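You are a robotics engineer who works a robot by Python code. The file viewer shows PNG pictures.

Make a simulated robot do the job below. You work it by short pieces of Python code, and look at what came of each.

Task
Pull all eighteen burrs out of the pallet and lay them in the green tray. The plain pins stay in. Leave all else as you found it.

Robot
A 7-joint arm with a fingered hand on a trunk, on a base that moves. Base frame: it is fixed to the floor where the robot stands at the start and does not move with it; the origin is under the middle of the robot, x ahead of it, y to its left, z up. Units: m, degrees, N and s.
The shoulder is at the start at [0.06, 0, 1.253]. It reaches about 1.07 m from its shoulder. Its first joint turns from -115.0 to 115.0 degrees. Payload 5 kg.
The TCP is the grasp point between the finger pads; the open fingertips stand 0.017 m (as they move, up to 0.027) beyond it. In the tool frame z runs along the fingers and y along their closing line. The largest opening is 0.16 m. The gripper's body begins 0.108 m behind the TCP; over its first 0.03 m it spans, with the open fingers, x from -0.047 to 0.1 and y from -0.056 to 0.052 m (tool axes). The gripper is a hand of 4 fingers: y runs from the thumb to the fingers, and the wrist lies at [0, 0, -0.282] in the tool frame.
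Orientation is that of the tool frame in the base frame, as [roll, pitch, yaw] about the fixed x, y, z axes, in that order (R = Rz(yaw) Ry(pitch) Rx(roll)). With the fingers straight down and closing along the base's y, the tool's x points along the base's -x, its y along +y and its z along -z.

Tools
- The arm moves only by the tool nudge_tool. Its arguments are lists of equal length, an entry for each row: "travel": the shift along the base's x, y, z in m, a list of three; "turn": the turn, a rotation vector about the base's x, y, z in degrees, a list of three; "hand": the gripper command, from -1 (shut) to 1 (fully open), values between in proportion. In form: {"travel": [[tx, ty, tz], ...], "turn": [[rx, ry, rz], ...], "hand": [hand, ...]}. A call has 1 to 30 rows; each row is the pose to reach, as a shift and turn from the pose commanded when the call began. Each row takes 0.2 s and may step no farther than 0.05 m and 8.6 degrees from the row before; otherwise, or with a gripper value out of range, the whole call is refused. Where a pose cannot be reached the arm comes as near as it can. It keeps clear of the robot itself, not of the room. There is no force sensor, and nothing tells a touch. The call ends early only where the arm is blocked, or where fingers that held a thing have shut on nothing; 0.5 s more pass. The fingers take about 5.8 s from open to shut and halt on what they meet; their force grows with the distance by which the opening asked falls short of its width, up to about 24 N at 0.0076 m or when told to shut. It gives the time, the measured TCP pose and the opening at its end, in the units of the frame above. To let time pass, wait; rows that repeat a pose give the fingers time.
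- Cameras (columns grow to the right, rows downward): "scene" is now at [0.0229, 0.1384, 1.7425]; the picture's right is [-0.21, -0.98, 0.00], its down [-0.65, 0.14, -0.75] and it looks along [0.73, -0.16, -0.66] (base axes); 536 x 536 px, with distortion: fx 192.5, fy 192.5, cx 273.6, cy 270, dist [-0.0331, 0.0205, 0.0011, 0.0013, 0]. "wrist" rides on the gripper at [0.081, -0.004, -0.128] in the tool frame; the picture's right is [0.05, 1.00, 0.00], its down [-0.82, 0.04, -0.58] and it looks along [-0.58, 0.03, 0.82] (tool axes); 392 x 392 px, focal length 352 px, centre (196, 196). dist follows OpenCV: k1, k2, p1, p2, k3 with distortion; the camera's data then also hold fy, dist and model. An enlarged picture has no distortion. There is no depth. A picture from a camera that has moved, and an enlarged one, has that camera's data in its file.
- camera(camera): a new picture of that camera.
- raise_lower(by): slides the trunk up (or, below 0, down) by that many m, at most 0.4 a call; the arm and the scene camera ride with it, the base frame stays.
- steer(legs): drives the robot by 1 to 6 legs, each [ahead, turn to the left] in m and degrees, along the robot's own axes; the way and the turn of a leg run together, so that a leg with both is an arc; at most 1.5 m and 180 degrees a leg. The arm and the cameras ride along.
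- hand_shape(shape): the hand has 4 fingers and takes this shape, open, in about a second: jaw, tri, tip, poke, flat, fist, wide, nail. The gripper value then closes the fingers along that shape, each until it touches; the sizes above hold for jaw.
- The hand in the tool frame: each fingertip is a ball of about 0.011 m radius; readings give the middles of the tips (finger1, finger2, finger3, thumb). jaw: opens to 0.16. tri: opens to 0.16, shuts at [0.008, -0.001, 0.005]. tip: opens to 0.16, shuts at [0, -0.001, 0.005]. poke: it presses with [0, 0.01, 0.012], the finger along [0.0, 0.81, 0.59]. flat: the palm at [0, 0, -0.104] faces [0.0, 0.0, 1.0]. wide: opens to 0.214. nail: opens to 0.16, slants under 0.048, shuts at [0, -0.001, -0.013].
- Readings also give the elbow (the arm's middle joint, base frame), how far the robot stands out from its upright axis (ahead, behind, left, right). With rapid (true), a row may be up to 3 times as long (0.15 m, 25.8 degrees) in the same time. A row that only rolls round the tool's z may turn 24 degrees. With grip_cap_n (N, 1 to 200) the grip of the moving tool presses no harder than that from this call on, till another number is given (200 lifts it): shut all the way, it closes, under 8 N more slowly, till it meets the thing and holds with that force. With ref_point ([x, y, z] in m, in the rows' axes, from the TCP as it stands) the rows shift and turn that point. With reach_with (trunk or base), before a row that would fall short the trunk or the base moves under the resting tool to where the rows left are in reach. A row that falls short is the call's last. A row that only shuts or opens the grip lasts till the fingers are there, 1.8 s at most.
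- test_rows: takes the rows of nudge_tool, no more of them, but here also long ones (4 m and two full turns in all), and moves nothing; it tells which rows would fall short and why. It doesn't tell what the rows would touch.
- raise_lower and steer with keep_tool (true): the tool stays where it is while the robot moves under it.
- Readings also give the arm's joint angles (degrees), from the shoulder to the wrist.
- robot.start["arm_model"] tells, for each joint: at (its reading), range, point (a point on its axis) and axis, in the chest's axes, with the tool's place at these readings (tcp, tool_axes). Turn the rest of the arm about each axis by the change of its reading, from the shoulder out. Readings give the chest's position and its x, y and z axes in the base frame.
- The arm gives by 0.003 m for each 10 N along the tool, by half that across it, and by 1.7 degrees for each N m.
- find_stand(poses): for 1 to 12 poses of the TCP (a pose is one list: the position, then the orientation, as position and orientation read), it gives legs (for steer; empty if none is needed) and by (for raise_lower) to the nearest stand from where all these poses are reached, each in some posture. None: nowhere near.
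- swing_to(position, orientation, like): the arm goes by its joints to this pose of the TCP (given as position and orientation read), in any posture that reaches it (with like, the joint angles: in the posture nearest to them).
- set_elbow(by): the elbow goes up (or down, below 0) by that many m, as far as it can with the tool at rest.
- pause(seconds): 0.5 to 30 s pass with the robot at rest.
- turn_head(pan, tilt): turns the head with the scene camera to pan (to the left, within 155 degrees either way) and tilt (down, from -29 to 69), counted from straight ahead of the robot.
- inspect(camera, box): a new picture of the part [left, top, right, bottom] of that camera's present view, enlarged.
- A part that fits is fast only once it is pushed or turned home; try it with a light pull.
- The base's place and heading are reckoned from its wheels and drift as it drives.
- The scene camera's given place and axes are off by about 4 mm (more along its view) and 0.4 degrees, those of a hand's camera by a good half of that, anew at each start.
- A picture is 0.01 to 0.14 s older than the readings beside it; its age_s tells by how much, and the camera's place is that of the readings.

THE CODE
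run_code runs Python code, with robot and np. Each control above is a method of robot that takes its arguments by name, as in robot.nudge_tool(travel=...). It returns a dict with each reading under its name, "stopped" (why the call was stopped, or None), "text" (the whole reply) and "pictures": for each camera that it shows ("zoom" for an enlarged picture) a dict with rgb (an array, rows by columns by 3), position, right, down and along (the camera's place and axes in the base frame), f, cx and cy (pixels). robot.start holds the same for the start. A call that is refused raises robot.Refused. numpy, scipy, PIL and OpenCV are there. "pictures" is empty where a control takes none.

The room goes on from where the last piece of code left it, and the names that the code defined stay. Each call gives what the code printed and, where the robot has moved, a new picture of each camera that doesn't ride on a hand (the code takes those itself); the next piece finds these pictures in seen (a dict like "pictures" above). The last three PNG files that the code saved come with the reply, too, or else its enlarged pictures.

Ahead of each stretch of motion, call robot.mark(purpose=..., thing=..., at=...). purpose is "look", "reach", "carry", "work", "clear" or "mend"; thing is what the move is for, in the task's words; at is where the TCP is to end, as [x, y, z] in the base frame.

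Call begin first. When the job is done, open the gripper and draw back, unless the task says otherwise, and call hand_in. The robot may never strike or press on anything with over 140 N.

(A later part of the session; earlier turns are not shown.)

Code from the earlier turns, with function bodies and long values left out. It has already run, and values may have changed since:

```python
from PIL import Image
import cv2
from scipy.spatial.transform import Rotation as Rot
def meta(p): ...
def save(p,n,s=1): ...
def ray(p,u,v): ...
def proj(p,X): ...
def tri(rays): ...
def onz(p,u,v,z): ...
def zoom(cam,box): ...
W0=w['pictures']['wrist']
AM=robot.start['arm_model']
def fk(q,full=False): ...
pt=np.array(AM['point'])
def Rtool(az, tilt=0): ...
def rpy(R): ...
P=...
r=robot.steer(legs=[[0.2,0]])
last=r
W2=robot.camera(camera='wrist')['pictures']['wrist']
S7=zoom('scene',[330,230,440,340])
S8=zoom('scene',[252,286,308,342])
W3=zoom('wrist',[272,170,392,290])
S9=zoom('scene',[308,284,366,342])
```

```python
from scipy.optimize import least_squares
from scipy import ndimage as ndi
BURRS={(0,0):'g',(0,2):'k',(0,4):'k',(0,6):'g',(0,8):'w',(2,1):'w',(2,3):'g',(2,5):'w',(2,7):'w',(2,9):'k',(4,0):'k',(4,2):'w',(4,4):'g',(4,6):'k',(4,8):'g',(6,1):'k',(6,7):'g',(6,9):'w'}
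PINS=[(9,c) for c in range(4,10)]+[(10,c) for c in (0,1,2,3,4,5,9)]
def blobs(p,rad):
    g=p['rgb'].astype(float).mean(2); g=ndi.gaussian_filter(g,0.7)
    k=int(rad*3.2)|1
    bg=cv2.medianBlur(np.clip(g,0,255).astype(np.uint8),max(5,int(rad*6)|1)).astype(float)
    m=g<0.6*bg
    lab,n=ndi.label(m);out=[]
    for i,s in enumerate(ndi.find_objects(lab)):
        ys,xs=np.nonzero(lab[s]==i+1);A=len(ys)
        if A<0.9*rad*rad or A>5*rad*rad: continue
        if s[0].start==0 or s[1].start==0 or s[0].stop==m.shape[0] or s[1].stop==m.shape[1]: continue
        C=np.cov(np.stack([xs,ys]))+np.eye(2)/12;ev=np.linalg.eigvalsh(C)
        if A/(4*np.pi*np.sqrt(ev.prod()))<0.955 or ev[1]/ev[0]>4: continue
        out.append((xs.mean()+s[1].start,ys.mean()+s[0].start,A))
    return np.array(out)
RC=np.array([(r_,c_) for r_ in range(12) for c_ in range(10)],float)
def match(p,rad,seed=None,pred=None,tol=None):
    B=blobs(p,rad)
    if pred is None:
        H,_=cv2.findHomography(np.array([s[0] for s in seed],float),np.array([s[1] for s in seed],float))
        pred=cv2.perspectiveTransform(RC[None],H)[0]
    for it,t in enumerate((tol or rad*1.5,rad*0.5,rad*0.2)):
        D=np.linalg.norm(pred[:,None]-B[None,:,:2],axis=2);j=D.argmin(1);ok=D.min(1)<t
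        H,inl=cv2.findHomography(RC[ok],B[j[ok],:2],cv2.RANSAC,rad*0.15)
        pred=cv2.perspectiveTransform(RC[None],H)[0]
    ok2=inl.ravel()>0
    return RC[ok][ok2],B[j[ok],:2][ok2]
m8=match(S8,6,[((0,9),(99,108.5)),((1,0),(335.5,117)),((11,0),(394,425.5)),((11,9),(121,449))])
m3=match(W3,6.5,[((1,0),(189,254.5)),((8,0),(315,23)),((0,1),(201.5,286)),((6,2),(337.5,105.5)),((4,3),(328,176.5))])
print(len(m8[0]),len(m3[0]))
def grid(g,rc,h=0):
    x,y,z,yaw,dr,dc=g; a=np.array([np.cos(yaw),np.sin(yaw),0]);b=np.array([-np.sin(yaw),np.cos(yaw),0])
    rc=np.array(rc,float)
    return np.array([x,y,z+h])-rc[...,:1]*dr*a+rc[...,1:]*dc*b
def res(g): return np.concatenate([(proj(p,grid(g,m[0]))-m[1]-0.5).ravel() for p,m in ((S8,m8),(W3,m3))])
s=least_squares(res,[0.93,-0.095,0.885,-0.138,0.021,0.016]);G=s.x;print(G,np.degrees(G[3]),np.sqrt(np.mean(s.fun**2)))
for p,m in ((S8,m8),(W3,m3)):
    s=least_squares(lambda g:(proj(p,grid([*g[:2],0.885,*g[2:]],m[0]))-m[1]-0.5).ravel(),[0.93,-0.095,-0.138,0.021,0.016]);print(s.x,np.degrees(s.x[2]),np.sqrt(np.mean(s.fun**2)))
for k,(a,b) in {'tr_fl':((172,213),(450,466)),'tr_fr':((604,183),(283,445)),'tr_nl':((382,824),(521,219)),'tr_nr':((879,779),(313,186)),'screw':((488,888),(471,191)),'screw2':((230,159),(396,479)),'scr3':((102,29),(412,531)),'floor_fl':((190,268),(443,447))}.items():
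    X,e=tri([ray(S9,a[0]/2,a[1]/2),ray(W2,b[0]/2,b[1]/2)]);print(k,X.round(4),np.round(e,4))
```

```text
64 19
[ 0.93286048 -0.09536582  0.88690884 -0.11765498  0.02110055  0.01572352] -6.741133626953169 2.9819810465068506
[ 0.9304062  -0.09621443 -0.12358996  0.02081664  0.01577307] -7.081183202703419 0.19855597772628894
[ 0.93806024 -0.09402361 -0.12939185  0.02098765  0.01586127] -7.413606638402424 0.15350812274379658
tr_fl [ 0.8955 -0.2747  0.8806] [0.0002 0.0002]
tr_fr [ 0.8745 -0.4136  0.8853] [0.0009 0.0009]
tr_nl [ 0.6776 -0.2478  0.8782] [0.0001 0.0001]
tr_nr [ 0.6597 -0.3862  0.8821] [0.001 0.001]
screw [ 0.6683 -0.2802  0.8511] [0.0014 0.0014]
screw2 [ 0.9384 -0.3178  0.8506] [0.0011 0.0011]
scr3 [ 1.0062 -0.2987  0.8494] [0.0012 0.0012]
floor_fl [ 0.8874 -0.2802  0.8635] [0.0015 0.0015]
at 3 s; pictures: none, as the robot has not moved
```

```python
from scipy.spatial.transform import Slerp
G=np.array([0.9345,-0.095,0.887,np.radians(-7.3),0.021,0.0158])
def Rof(r): return Rot.from_euler('xyz',r['orientation'],degrees=True).as_matrix()
print(last['position'],last['orientation'],last['joint angles'])
CP=np.array([0.5865,-0.3387,1.2004]);CR=Rot.from_euler('xyz',[180,0,179.83],degrees=True).as_matrix();CH=1.0
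LOG=[]
def hv(gap): return float(np.clip(gap/0.08-1,-1,1))
def rows_of(poses):
    tr=[(p-CP).tolist() for p,R,h in poses];tu=[np.degrees(Rot.from_matrix(R@CR.T).as_rotvec()).tolist() for p,R,h in poses]
    return dict(travel=tr,turn=tu,hand=[float(h) for p,R,h in poses])
def steps(poses):
    ps=[CP]+[p for p,_,_ in poses];Rs=[CR]+[R for _,R,_ in poses]
    return (max(np.linalg.norm(ps[i+1]-ps[i]) for i in range(len(poses))),max(np.degrees(Rot.from_matrix(Rs[i+1]@Rs[i].T).magnitude()) for i in range(len(poses))))
def go(poses,**kw):
    global CP,CR,CH,last
    r=robot.nudge_tool(**rows_of(poses),**kw);last=r
    if r['stopped']:
        print('STOPPED',r['text']);CP=np.array(r['position']);CR=Rof(r);CH=poses[-1][2]
    else:
        CP,CR,CH=np.array(poses[-1][0]),poses[-1][1].copy(),poses[-1][2]
    LOG.append((CP.copy(),CR.copy(),{k:v for k,v in r.items() if k!='pictures'}))
    return r
def brief(r=None):
    r=r or last
    print('t',r['t'],'pos',r['position'],'err mm',((np.array(r['position'])-CP)*1e3).round(1),'rot',np.degrees(Rot.from_matrix(Rof(r)@CR.T).as_rotvec()).round(2),'gap',r['finger_gap'],'tips',r['fingertips'][1],r['fingertips'][3],'q',r['joint angles'],'elbow',r['elbow'],'chest z',r['chest position'][2])
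def slerp(R0,R1,s): return Rot.from_rotvec(Rot.from_matrix(R1@R0.T).as_rotvec()*s).as_matrix()@R0
def trap(t,a=0.25):
    t=np.clip(t,0,1);v=1/(1-a)
    return float(v*t*t/(2*a) if t<a else 1-v*(1-t)**2/(2*a) if t>1-a else v*(t-a/2))
AZ=np.degrees(G[3])+45
RP=Rtool(AZ)
T=grid(G,(6,1));T[2]=1.0
n=26;path=[]
for i in range(1,n+1):
    s=trap(i/n); p=CP+(T-CP)*s; p[2]=CP[2]+(T[2]-CP[2])*s**1.5
    path.append((p,slerp(CR,RP,s),hv(0.028)))
print(steps(path));print(robot.test_rows(**rows_of(path))['text'])
```

```text
[0.5856, -0.3387, 1.2001] [179.9, 0.0, 179.8] [86.7, 13.3, 46.4, 107.7, -31.7, 74.9, -147.2]
(np.float64(0.022769080919143623), np.float64(7.2887179487179745))
every row is in reach
fingertips at the last pose, as now bent (base frame): [[0.911, -0.144, 1.015], [0.866, -0.135, 0.993], [0.864, -0.181, 1.015], [0.754, 0.01, 0.996]]
at 3 s; pictures: scene
```

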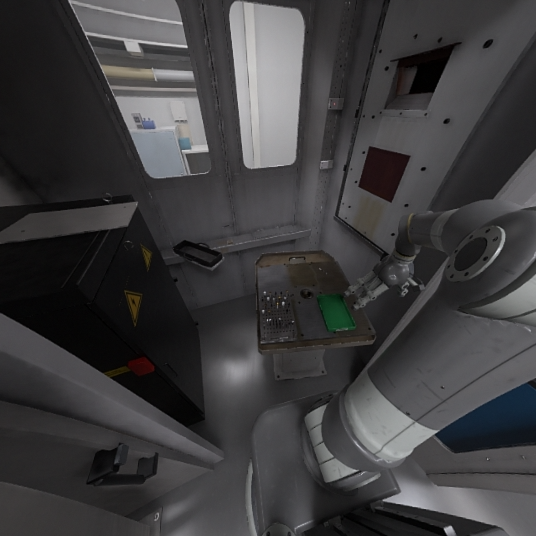

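```python
robot.mark(purpose='reach',thing='burr (black cone, nearest on the right)',at=T.round(4).tolist())
r=go(path);print(r['text']);brief()
def wrist(): return robot.camera(camera='wrist')['pictures']['wrist']
W4=wrist();save(W4,'a.png',2.5);print(meta(W4));pose4=(CP.copy(),CR.copy())
S10=zoom('scene',[240,250,330,340]);save(S10,'b.png',2)
```

```text
t: 8.6
position: [0.8113, -0.063, 0.999]
orientation: [179.8, -0.1, 37.8]
finger_gap: 0.0288
shape: tip
fingertips: [[0.0304, 0.1246, -0.0153], [0.0008, 0.0237, 0.0053], [-0.0308, 0.1251, -0.0146], [0.0007, -0.0268, 0.0048]]
joint angles: [22.5, 37.6, 20.9, 101.2, -31.7, 51.8, 45.8]
elbow: [0.5086, -0.0873, 1.5347]
joints allow a turn about the tool's z of: [230.0, -240.0]
trunk travel left (down, up): [-0.862, 0.128]
robot x, y, heading: [0.199, 0.0018, -0.1]
stands out: [0.731, 0.302, 0.345, 0.345]
chest position: [0.1997, 0.0002, 1.2513]
chest axes: [[1.0, -0.003, 0.0001], [0.003, 1.0, 0.0], [-0.0001, 0.0, 1.0]]
head pan, tilt: [-12.3, 41.5]
t 8.6 pos [0.8113, -0.063, 0.999] err mm [-0.2  0.3 -1. ] rot [-0.1 -0.2  0.1] gap 0.0288 tips [0.0008, 0.0237, 0.0053] [0.0007, -0.0268, 0.0048] q [22.5, 37.6, 20.9, 101.2, -31.7, 51.8, 45.8] elbow [0.5086, -0.0873, 1.5347] chest z 1.2513
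{'position': array([ 0.8724, -0.0101,  1.1301]), 'right': array([ 6.541e-01, -7.564e-01,  2.000e-04]), 'down': array([-0.6184, -0.5346,  0.576 ]), 'along': array([-0.4358, -0.3768, -0.8175]), 'f': 352.0, 'cx': 196.0, 'cy': 196.0, 'age_s': 0.072}
at 9 s; pictures: scene, a.png, b.png
```

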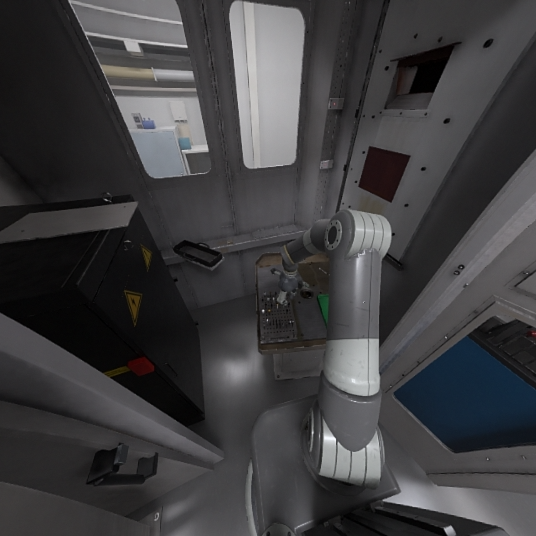

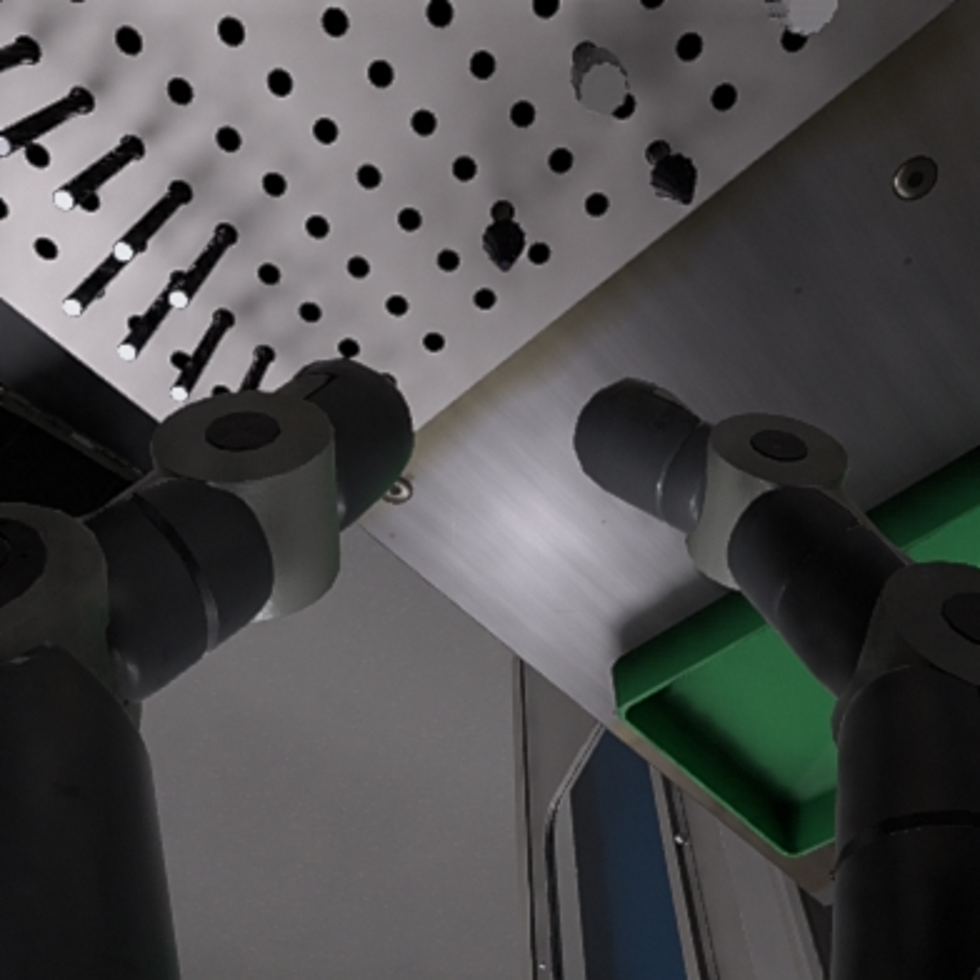

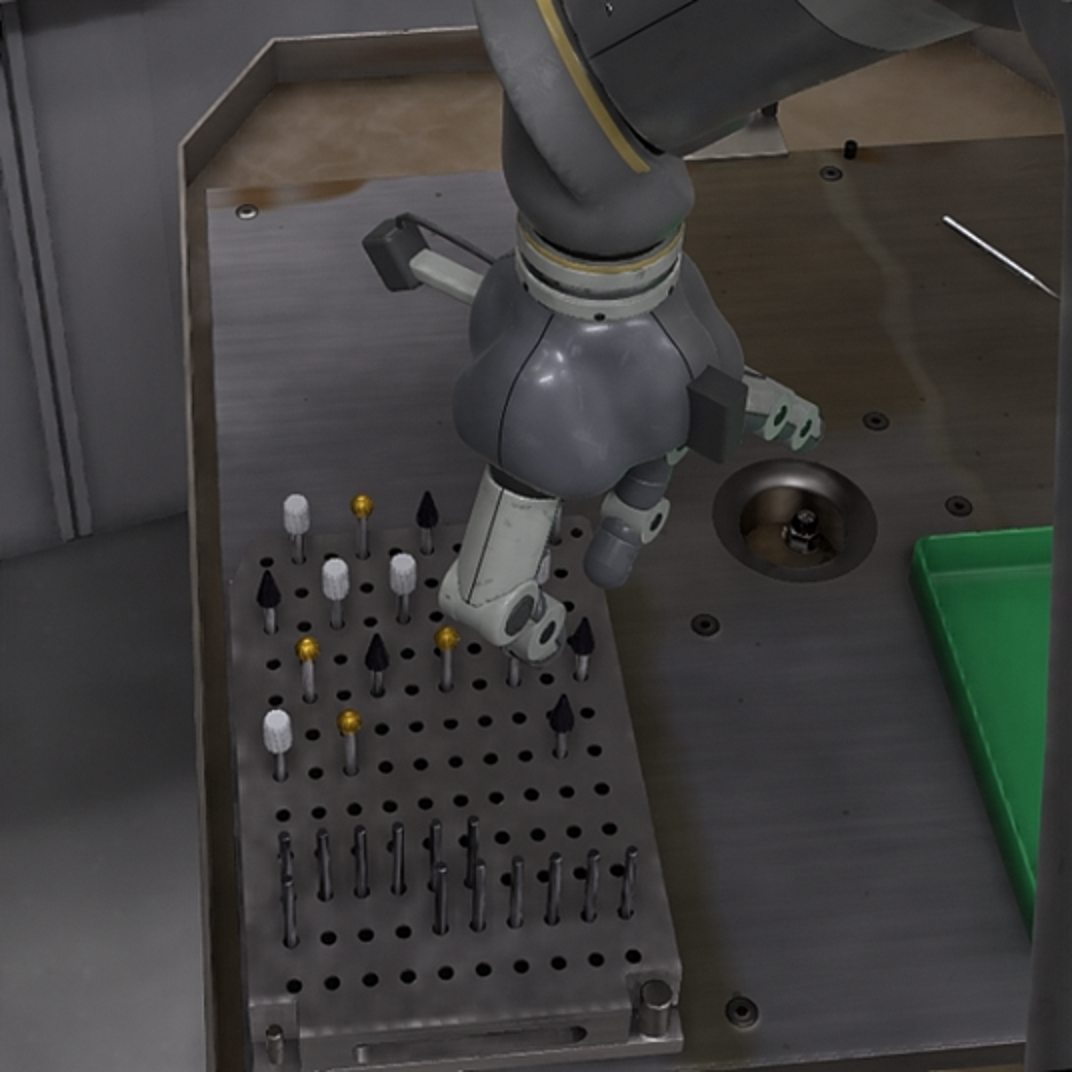

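```python
from PIL import ImageDraw
m4=match(W4,4.6,pred=proj(W4,grid(G,RC))-0.5,tol=9)
print(len(m4[0]))
def camR(p): 
    U,_,Vt=np.linalg.svd(np.stack([p['right'],p['down'],p['along']],1));return U@Vt
for p,(P_,R_) in ((W4,pose4),(W3,(np.array([0.5865,-0.3387,1.2004]),Rot.from_euler('xyz',[180,0,179.83],degrees=True).as_matrix())),(W0,(np.array([0.3883,-0.338,1.2006]),np.array(AM['tool_axes']).T))):
    print((R_.T@(p['position']-P_)).round(4),(R_.T@camR(p)).T.round(4).tolist())
s=least_squares(lambda g:(proj(W4,grid([*g[:4],0.021,g[4]],m4[0]))-m4[1]-0.5).ravel(),[0.93,-0.095,0.887,-0.138,0.016]);print(s.x,np.degrees(s.x[3]),np.sqrt(np.mean(s.fun**2)),grid([*s.x[:4],0.021,s.x[4]],(6,1)))
def overlay(p,pts,name,sc=2.5):
    im=Image.fromarray(p['rgb']);im=im.resize((int(im.width*sc),int(im.height*sc)),Image.BICUBIC)
    im=im.point(lambda v:int(255*(v/255)**0.7));d=ImageDraw.Draw(im)
    for X,rad in pts:
        u,v=proj(p,X)*sc;rr=rad*p['f']/((X-p['position'])@p['along'])*sc
        d.ellipse([u-rr,v-rr,u+rr,v+rr],outline=(255,0,0));d.ellipse([u-1.5,v-1.5,u+1.5,v+1.5],fill=(255,0,0))
    im.save(name)
def tips(r=None):
    r=r or last;return [(CP+CR@np.array(t),0.011) for t in r['fingertips']]
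W5=zoom('wrist',[96,70,296,270])
overlay(W5,tips()+[(grid(G,(6,1),h),0.001) for h in (0,0.02,0.042)],'a.png')
S11=zoom('scene',[272,282,310,320]);overlay(S11,tips()+[(grid(G,(6,1),h),0.001) for h in (0,0.02,0.042)],'b.png',2)
S12=zoom('scene',[258,294,280,316]);save(S12,'c.png',2)
```

```text
29
[ 0.0807 -0.0049 -0.1301] [[0.0549, 0.9985, -0.0001], [-0.8162, 0.0448, -0.576], [-0.5752, 0.0317, 0.8174]]
[ 0.0818 -0.0036 -0.1291] [[0.0509, 0.9987, 0.0008], [-0.8154, 0.042, -0.5773], [-0.5766, 0.0287, 0.8165]]
[ 0.08   -0.0039 -0.1293] [[0.05, 0.9988, -0.0], [-0.8164, 0.0408, -0.576], [-0.5753, 0.0288, 0.8174]]
[ 0.9382353  -0.09630599  0.8831631  -0.12994896  0.01589532] -7.445526679214637 0.07868773573493139 [ 0.81535744 -0.06421717  0.8831631 ]
at 9 s; pictures: a.png, b.png, c.png
```

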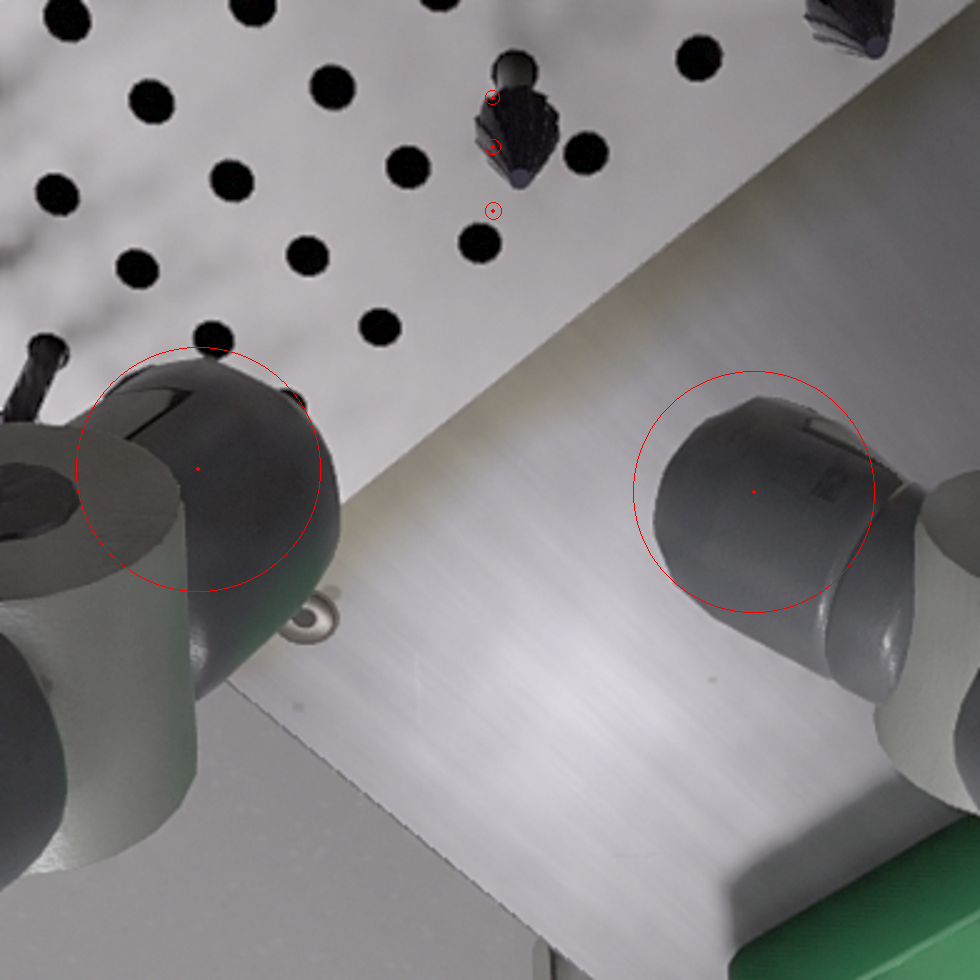

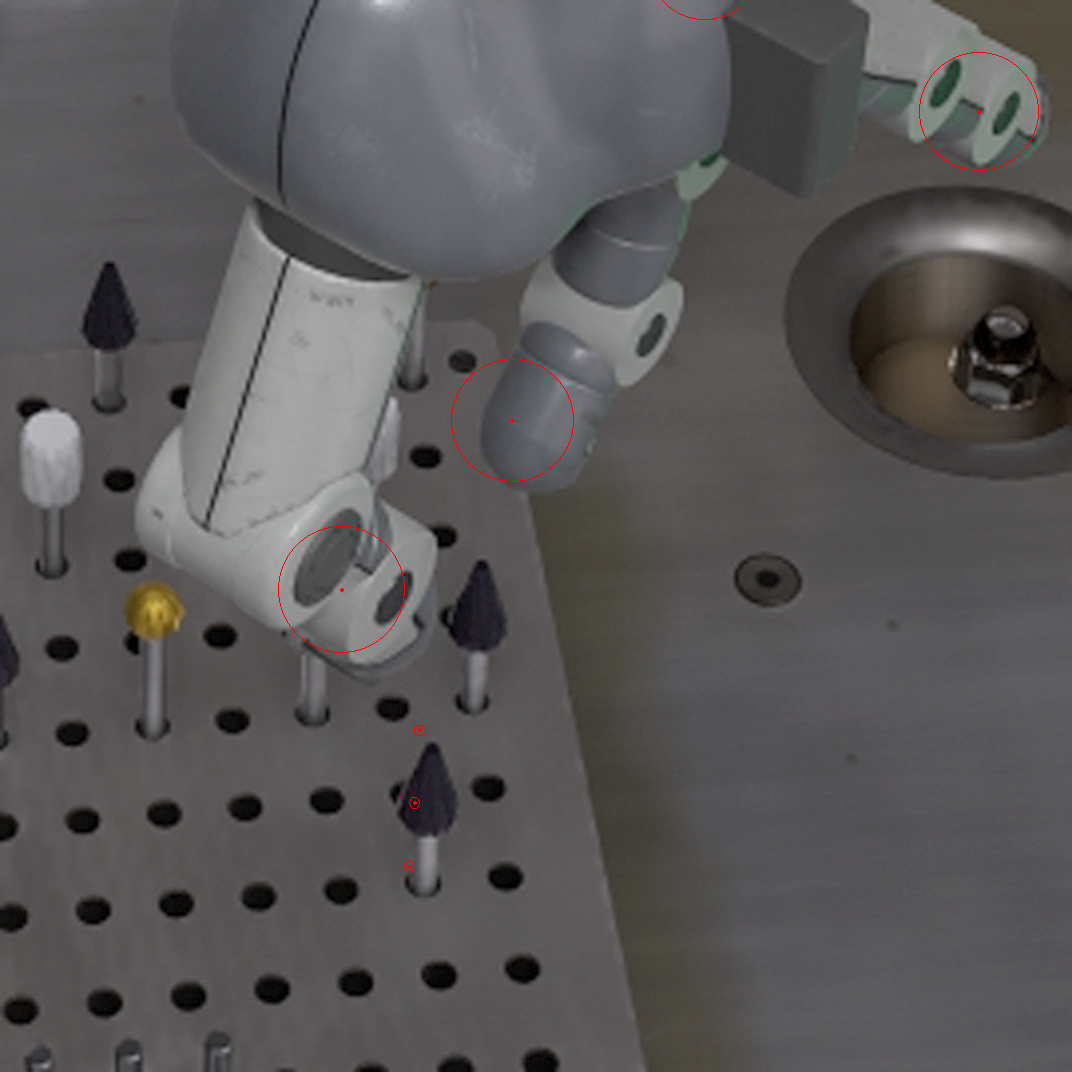

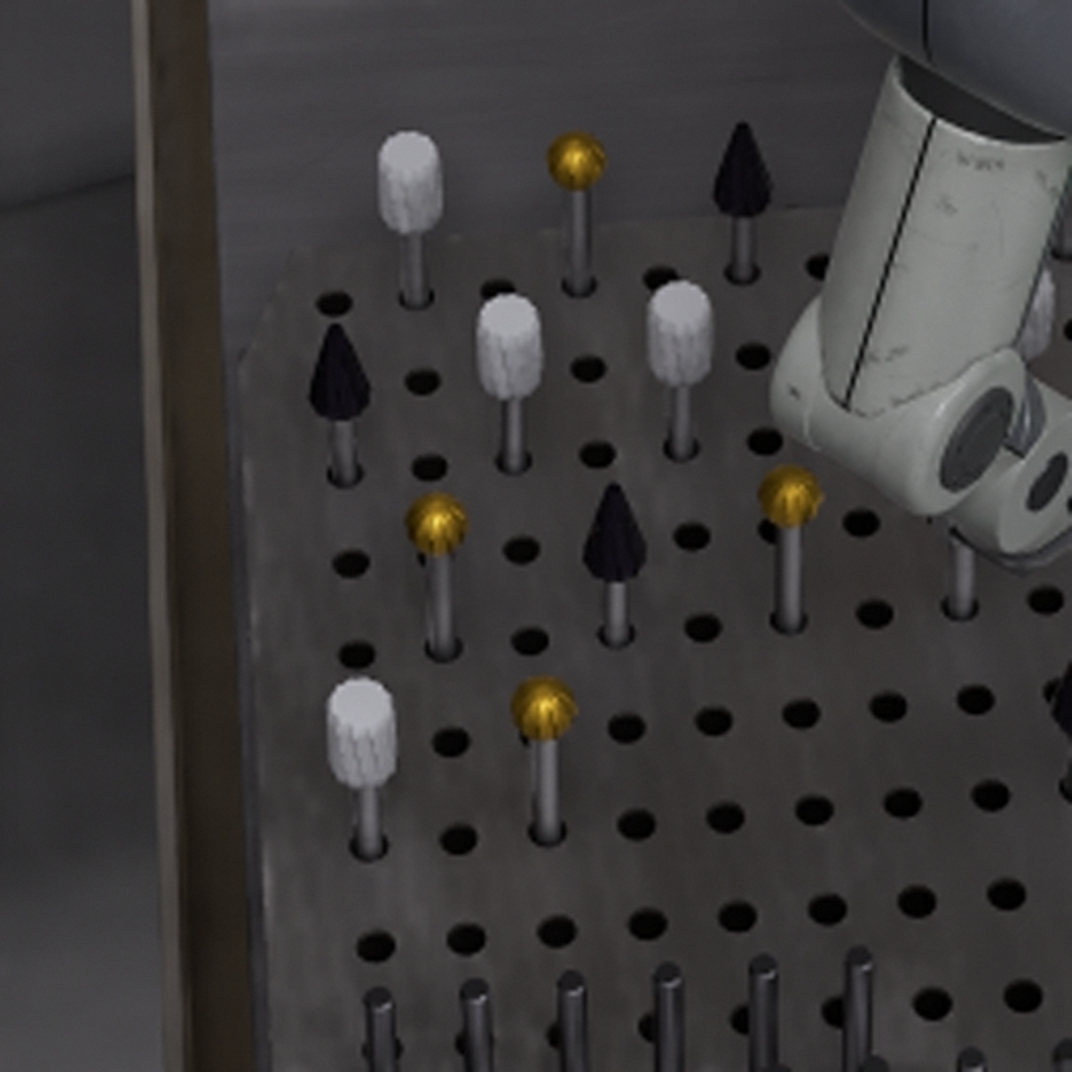

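```python
DR,DC=0.021,0.01588
def gl(rc,h=0):
    rc=np.array(rc,float);return np.concatenate([-rc[...,:1]*DR,rc[...,1:]*DC,np.zeros_like(rc[...,:1])+h],-1)
def mkcam(p,R,t): 
    q=dict(p);q.update(position=t,right=R[:,0],down=R[:,1],along=R[:,2]);return q
def pnp(p,m,sig=0.3):
    Rg=Rot.from_euler('z',G[3]).as_matrix();R0=Rg.T@camR(p);t0=Rg.T@(p['position']-G[:3])
    f=lambda x:np.concatenate([(proj(mkcam(p,Rot.from_rotvec(x[3:]).as_matrix()@R0,t0+x[:3]),gl(m[0]))-m[1]-0.5).ravel()/0.15,np.degrees(x[3:])/sig])
    s=least_squares(f,np.zeros(6),x_scale=1e-3);x=s.x
    return Rot.from_rotvec(x[3:]).as_matrix()@R0,t0+x[:3],x,np.sqrt(np.mean(s.fun[:-3]**2))*0.15
S13=zoom('scene',[252,286,308,342])
m13=match(S13,6,[((0,9),(99,108.5)),((1,0),(335.5,117)),((11,0),(394,425.5)),((11,9),(121,449))])
Rs,ts,x,e=pnp(S13,m13,0.5);print(len(m13[0]),x[:3].round(4),np.degrees(x[3:]).round(2),e)
Rw,tw,x,e=pnp(W4,m4);print(x[:3].round(4),np.degrees(x[3:]).round(2),e)
c12=mkcam(S12,Rs,ts)
def hgt(c,rc,u,v):
    X,e=tri([ray(c,u,v),(gl(rc),np.array([0,0,1.]))]);return round(X[2]*1e3,1),round(e[0]*2e3,1)
def wid(c,rc,px): return px/c['f']*((gl(rc,0.03)-c['position'])@c['along'])*1e3
print('ball',hgt(c12,(6,7),544/2,709/2),wid(c12,(6,7),65/2),'shank',wid(c12,(6,7),25/2),'hole',wid(c12,(6,7),38/2))
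print('cone tip',hgt(c12,(4,6),615/2,486/2),'base',hgt(c12,(4,6),615/2,558/2),wid(c12,(4,6),64/2))
print('cyl top',hgt(c12,(6,9),361/2,699/2),'bottom',hgt(c12,(6,9),364/2,762/2),wid(c12,(6,9),69/2))
cw5=mkcam(W5,Rw,tw);cw4=mkcam(W4,Rw,tw);cs11=mkcam(S11,Rs,ts)
print('cone tip',tri([ray(cw5,520/2.5,178/2.5),ray(cs11,433/2,747/2)]),gl((6,1)))
Rg=Rot.from_euler('z',G[3]).as_matrix();Rt=Rg.T@CR
X,e=tri([ray(cw5,772/2.5,514/2.5),ray(cs11,541/2,430/2)]);print('finger',X,e)
tcp_l=X-Rt@np.array(last['fingertips'][1]);print('tcp in pallet',tcp_l,'origin',CP-Rg@tcp_l,'cam in tool',Rt.T@(tw-tcp_l))
for k,a,b in (('fdist',(778,444),(652,333)),('tdist',(242,431),(394,597))):
    def f(x): return np.concatenate([proj(cw4,x[:3]+Rt[:,0]*x[3])-np.array(a)/2.5,proj(cs11,x[:3]-Rt[:,0]*x[3])-np.array(b)/2])
    s=least_squares(f,[*X,0.012],x_scale=1e-3);print(k,(Rt.T@(s.x[:3]-tcp_l)).round(4),s.x[3])
```

```text
58 [-0.0032 -0.0006  0.0075] [ 0.36 -0.13 -0.15] 0.10548583804322004
[-0.0044  0.0001  0.0039] [ 0.12 -0.07  0.15] 0.07771986671110573
ball (np.float64(35.9), np.float64(0.1)) 11.344363736590386 shank 4.363216821765533 hole 6.632089569083612
cone tip (np.float64(42.9), np.float64(0.3)) base (np.float64(22.4), np.float64(0.0)) 11.527808946413465
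cyl top (np.float64(42.9), np.float64(0.3)) bottom (np.float64(24.9), np.float64(0.1)) 12.017664856115804
cone tip (array([-0.12569174,  0.01578148,  0.0419197 ]), [np.float64(0.0001978275832718376), np.float64(0.00019782758327181892)]) [-0.126    0.01588  0.     ]
finger [-0.11212758 -0.00251721  0.11376497] [np.float64(0.0006749685241779247), np.float64(0.0006749685241779185)]
tcp in pallet [-0.12945169  0.01367554  0.11906497] origin [ 0.93819366 -0.09333135  0.88093503] cam in tool [ 0.08160242 -0.0070849  -0.12794311]
fdist [ 0.0014  0.0403 -0.0153] 0.012292109166525476
tdist [ 0.0005 -0.039  -0.0192] 0.013293869470746516
at 9 s; pictures: 032_zoom.png
```

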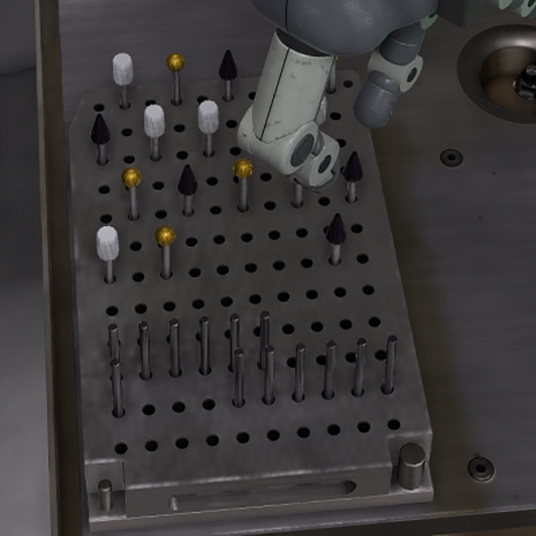

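```python
G=np.array([0.9382,-0.0938,0.8812,np.radians(-7.3),DR,DC])
Rg=Rot.from_euler('z',G[3]).as_matrix()
CAMT=np.array([0.0816,-0.0065,-0.128]);CAMR=Rt.T@Rw
o,d=ray(mkcam(W5,CAMR,CAMT),497.5/2.5,505/2.5);print('visual mid',o+d*(0.005-o[2])/d[2])
PIN=np.array([0,-0.0013,0.005])
HG={'k':0.0285,'w':0.0325,'g':0.0345}
def grasp_tcp(rc): return grid(G,rc,HG[BURRS[rc]])-RP@PIN
T=grasp_tcp((6,1));print(T)
robot.mark(purpose='reach',thing='burr (black cone, nearest on the right)',at=T.round(4).tolist())
n=7;path=[]
for i in range(1,n+1):
    s=trap(i/n,0.4);p=CP+(T-CP)*min(1,s*1.6);p[2]=CP[2]+(T[2]-CP[2])*s;path.append((p,RP,CH))
go(path);brief()
def locate(W):
    c=mkcam(W,CR@CAMR,CP+CR@CAMT)
    pred=proj(c,grid(G,RC))-0.5
    dep=(CP[2]+0.128-G[2])/0.9
    m=match(W,0.0029*W['f']/dep,pred=pred,tol=0.006*W['f']/dep)
    R,t,x,e=pnp(c,m,0.25)
    Rtool_l=R@CAMR.T
    return t+Rtool_l@(PIN-CAMT),len(m[0]),e,np.degrees(x[3:]).round(2),(R,t)
W6=wrist();save(W6,'a.png',2.5)
L=locate(W6);print(((L[0]-gl((6,1)))*1e3).round(1),L[1:4])
S14=zoom('scene',[272,290,302,320]);save(S14,'b.png',2)
```

```text
visual mid [ 0.00089343 -0.00121031  0.005     ]
[ 0.81603407 -0.06306717  0.9147    ]
t 10.2 pos [0.814, -0.0629, 0.9146] err mm [-2.   0.2 -0.1] rot [-0.02 -0.14  0.1 ] gap 0.0288 tips [0.0008, 0.0237, 0.0053] [0.0007, -0.0268, 0.0048] q [19.6, 46.7, 17.2, 99.9, -32.1, 42.4, 50.7] elbow [0.5516, -0.0931, 1.492] chest z 1.2513
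[-0.7 -0.5 27.9] (11, np.float64(0.19342038787211066), array([-0.  ,  0.08,  0.06]))
at 10 s; pictures: scene, a.png, b.png
```

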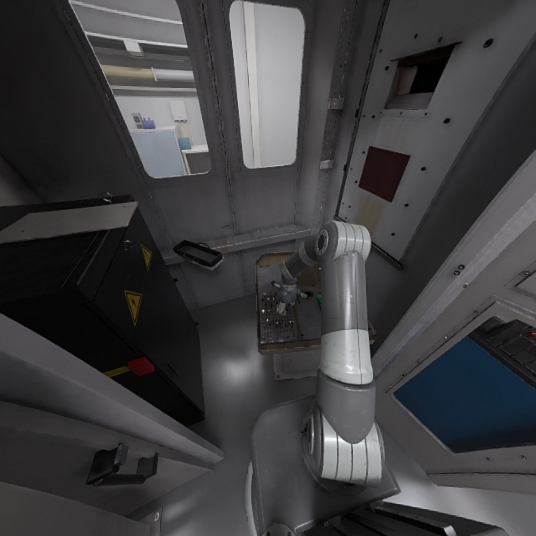

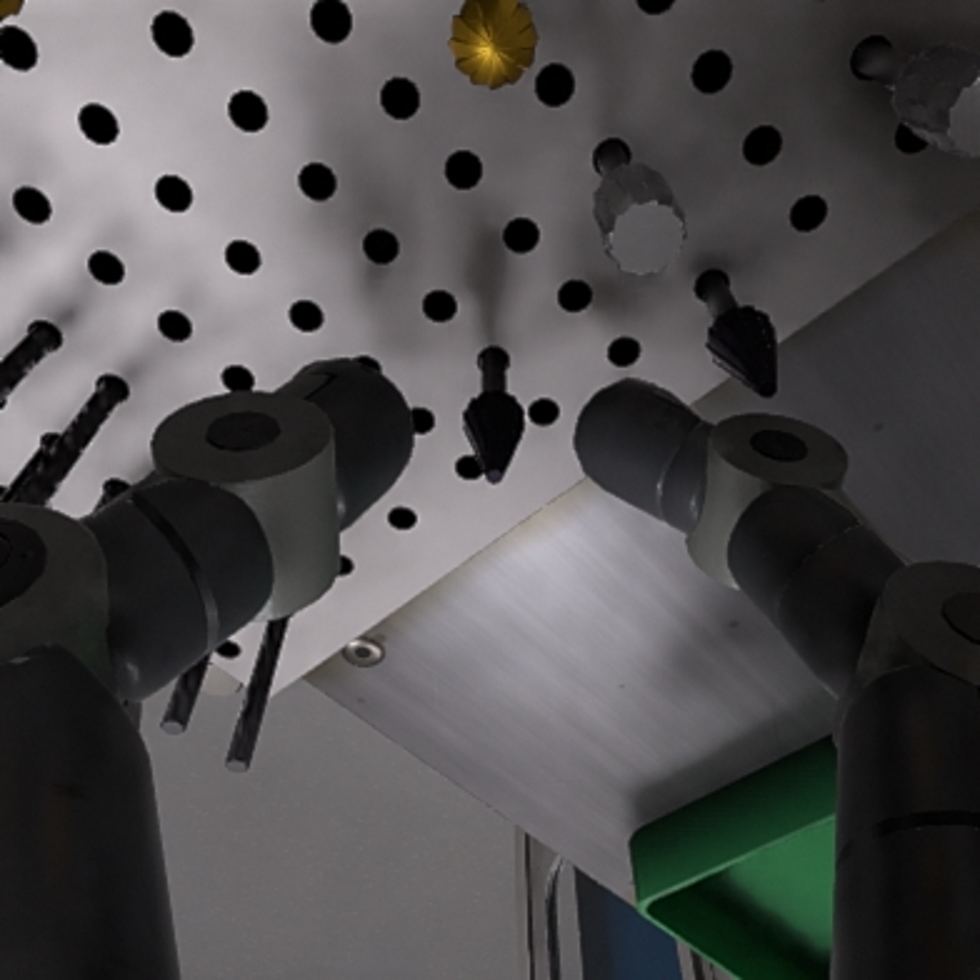

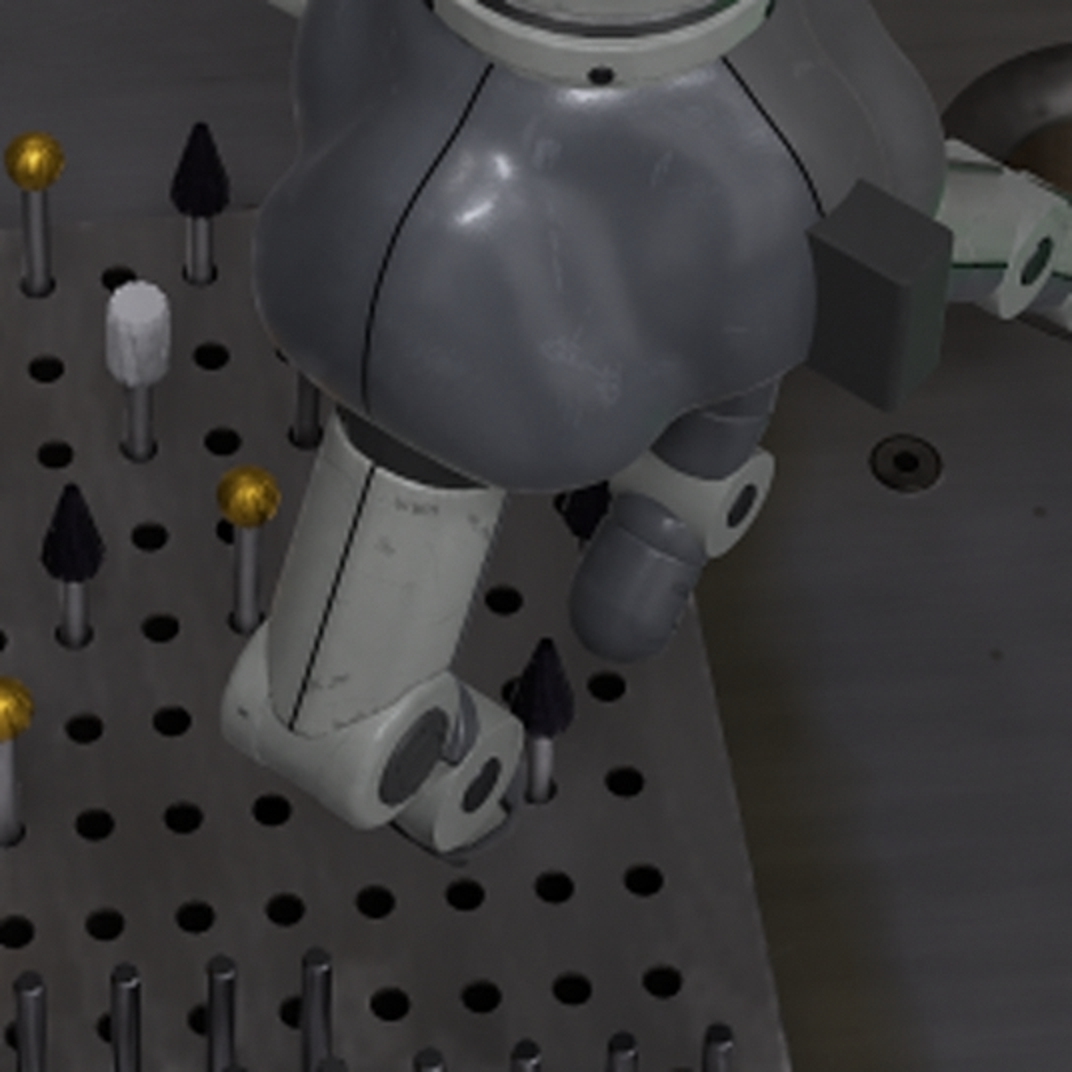

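```python
robot.mark(purpose='work',thing='burr: pinch it and pull it out of the pallet',at=(CP+[0,0,0.04]).round(4).tolist())
go([(CP.copy(),CR,-1)],grip_cap_n=12);brief();print(last['text'])
W7=zoom('wrist',[126,100,266,240]);save(W7,'a.png',2.5)
S14=zoom('scene',[272,290,302,320]);save(S14,'b.png',2)
```

```text
t 12.1 pos [0.8158, -0.0613, 0.9144] err mm [-0.2  1.8 -0.3] rot [-0.1 -0.2  0.1] gap 0.006 tips [-0.0001, 0.0112, 0.006] [0.0002, -0.0159, 0.0042] q [19.5, 46.7, 17.1, 99.9, -32.1, 42.3, 50.8] elbow [0.5506, -0.0904, 1.4879] chest z 1.2513
t: 12.1
position: [0.8158, -0.0613, 0.9144]
orientation: [179.8, -0.1, 37.8]
finger_gap: 0.006
shape: tip
fingertips: [[0.0304, 0.1102, -0.0041], [-0.0001, 0.0112, 0.006], [-0.0304, 0.1102, -0.0039], [0.0002, -0.0159, 0.0042]]
joint angles: [19.5, 46.7, 17.1, 99.9, -32.1, 42.3, 50.8]
elbow: [0.5506, -0.0904, 1.4879]
joints allow a turn about the tool's z of: [210.0, -240.0]
trunk travel left (down, up): [-0.862, 0.128]
robot x, y, heading: [0.199, 0.0018, -0.1]
stands out: [0.726, 0.302, 0.345, 0.345]
chest position: [0.2, 0.0002, 1.2513]
chest axes: [[1.0, -0.003, -0.0001], [0.003, 1.0, 0.0], [0.0001, 0.0, 1.0]]
head pan, tilt: [-12.3, 41.5]
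at 12 s; pictures: scene, a.png, b.png
```

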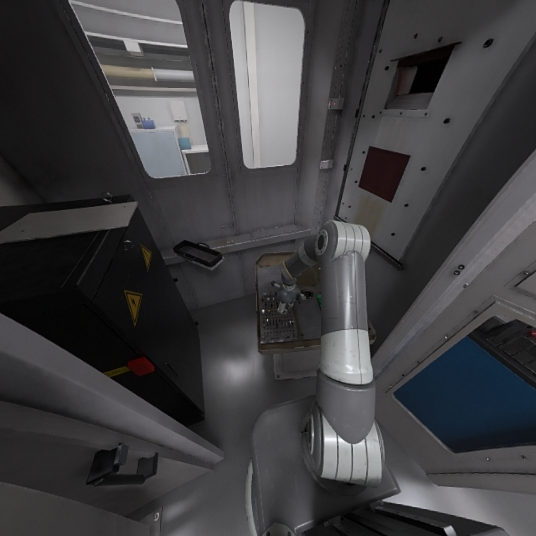

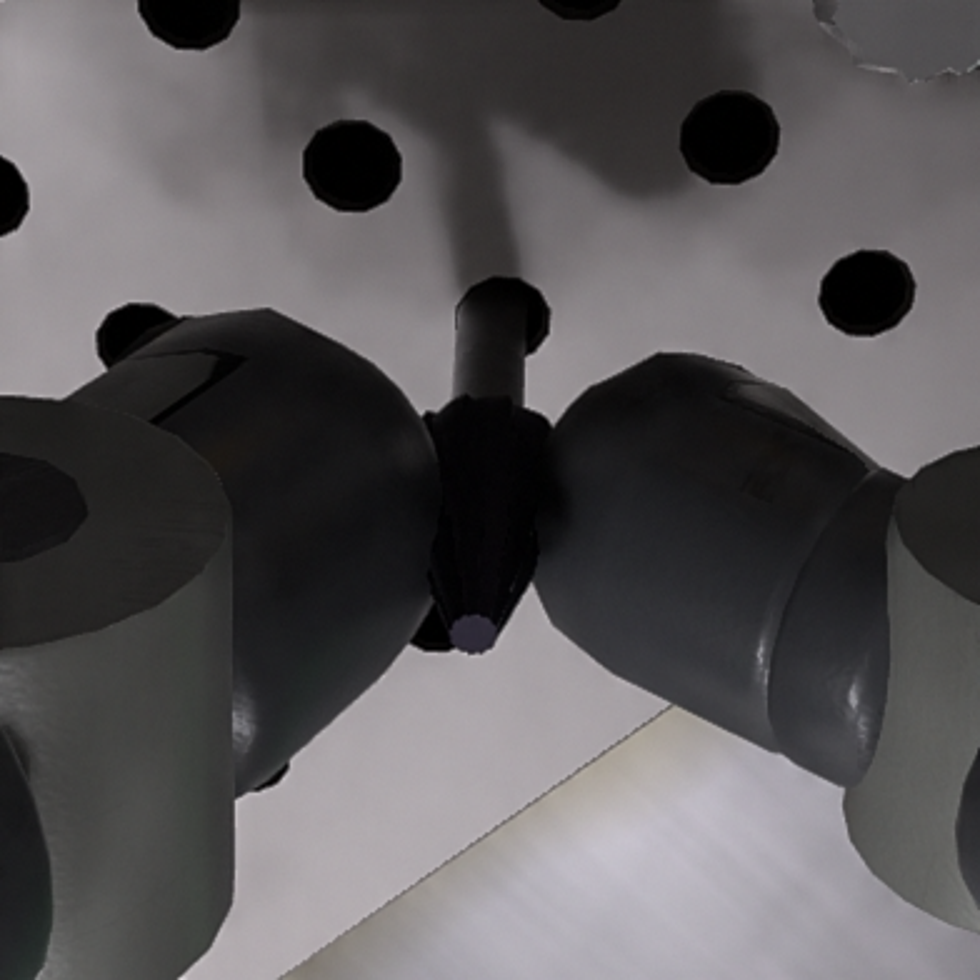

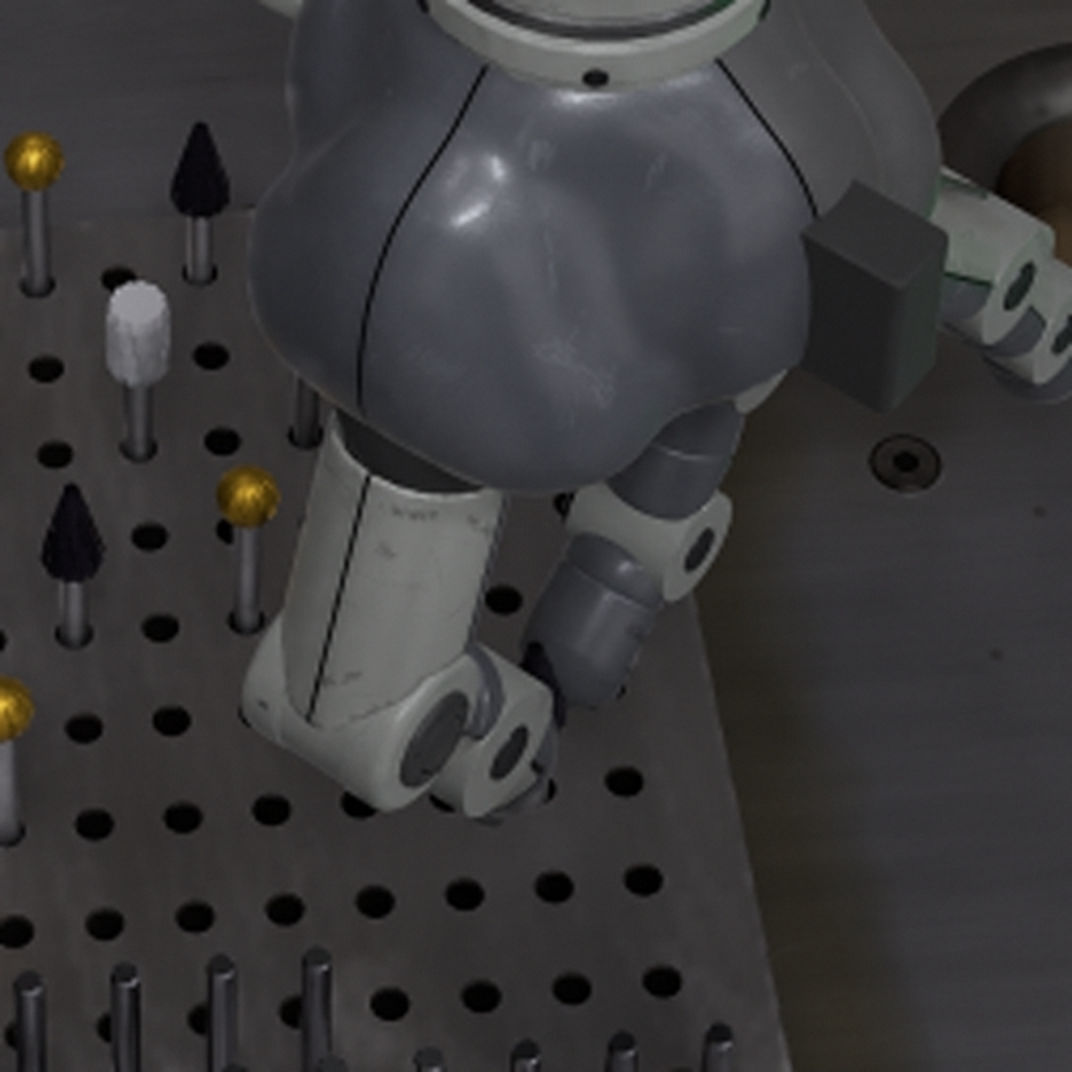

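```python
P0=CP.copy()
robot.mark(purpose='work',thing='burr: pull it out of the pallet',at=(CP+[0,0,0.05]).round(4).tolist())
go([(P0+[0,0,dz],CR,-1) for dz in (0.004,0.011,0.019,0.028,0.039,0.05)]);brief()
W7=zoom('wrist',[116,60,276,220]);save(W7,'a.png',2.5)
S14=zoom('scene',[272,290,302,320]);save(S14,'b.png',2)
```

```text
t 13.8 pos [0.8161, -0.0636, 0.964] err mm [ 0.1 -0.5 -0.7] rot [-0.04 -0.28  0.1 ] gap 0.0059 tips [-0.0001, 0.0112, 0.006] [0.0002, -0.0159, 0.0042] q [21.5, 41.7, 19.7, 100.4, -32.3, 47.9, 48.1] elbow [0.528, -0.0935, 1.5173] chest z 1.2521
at 14 s; pictures: scene, a.png, b.png
```

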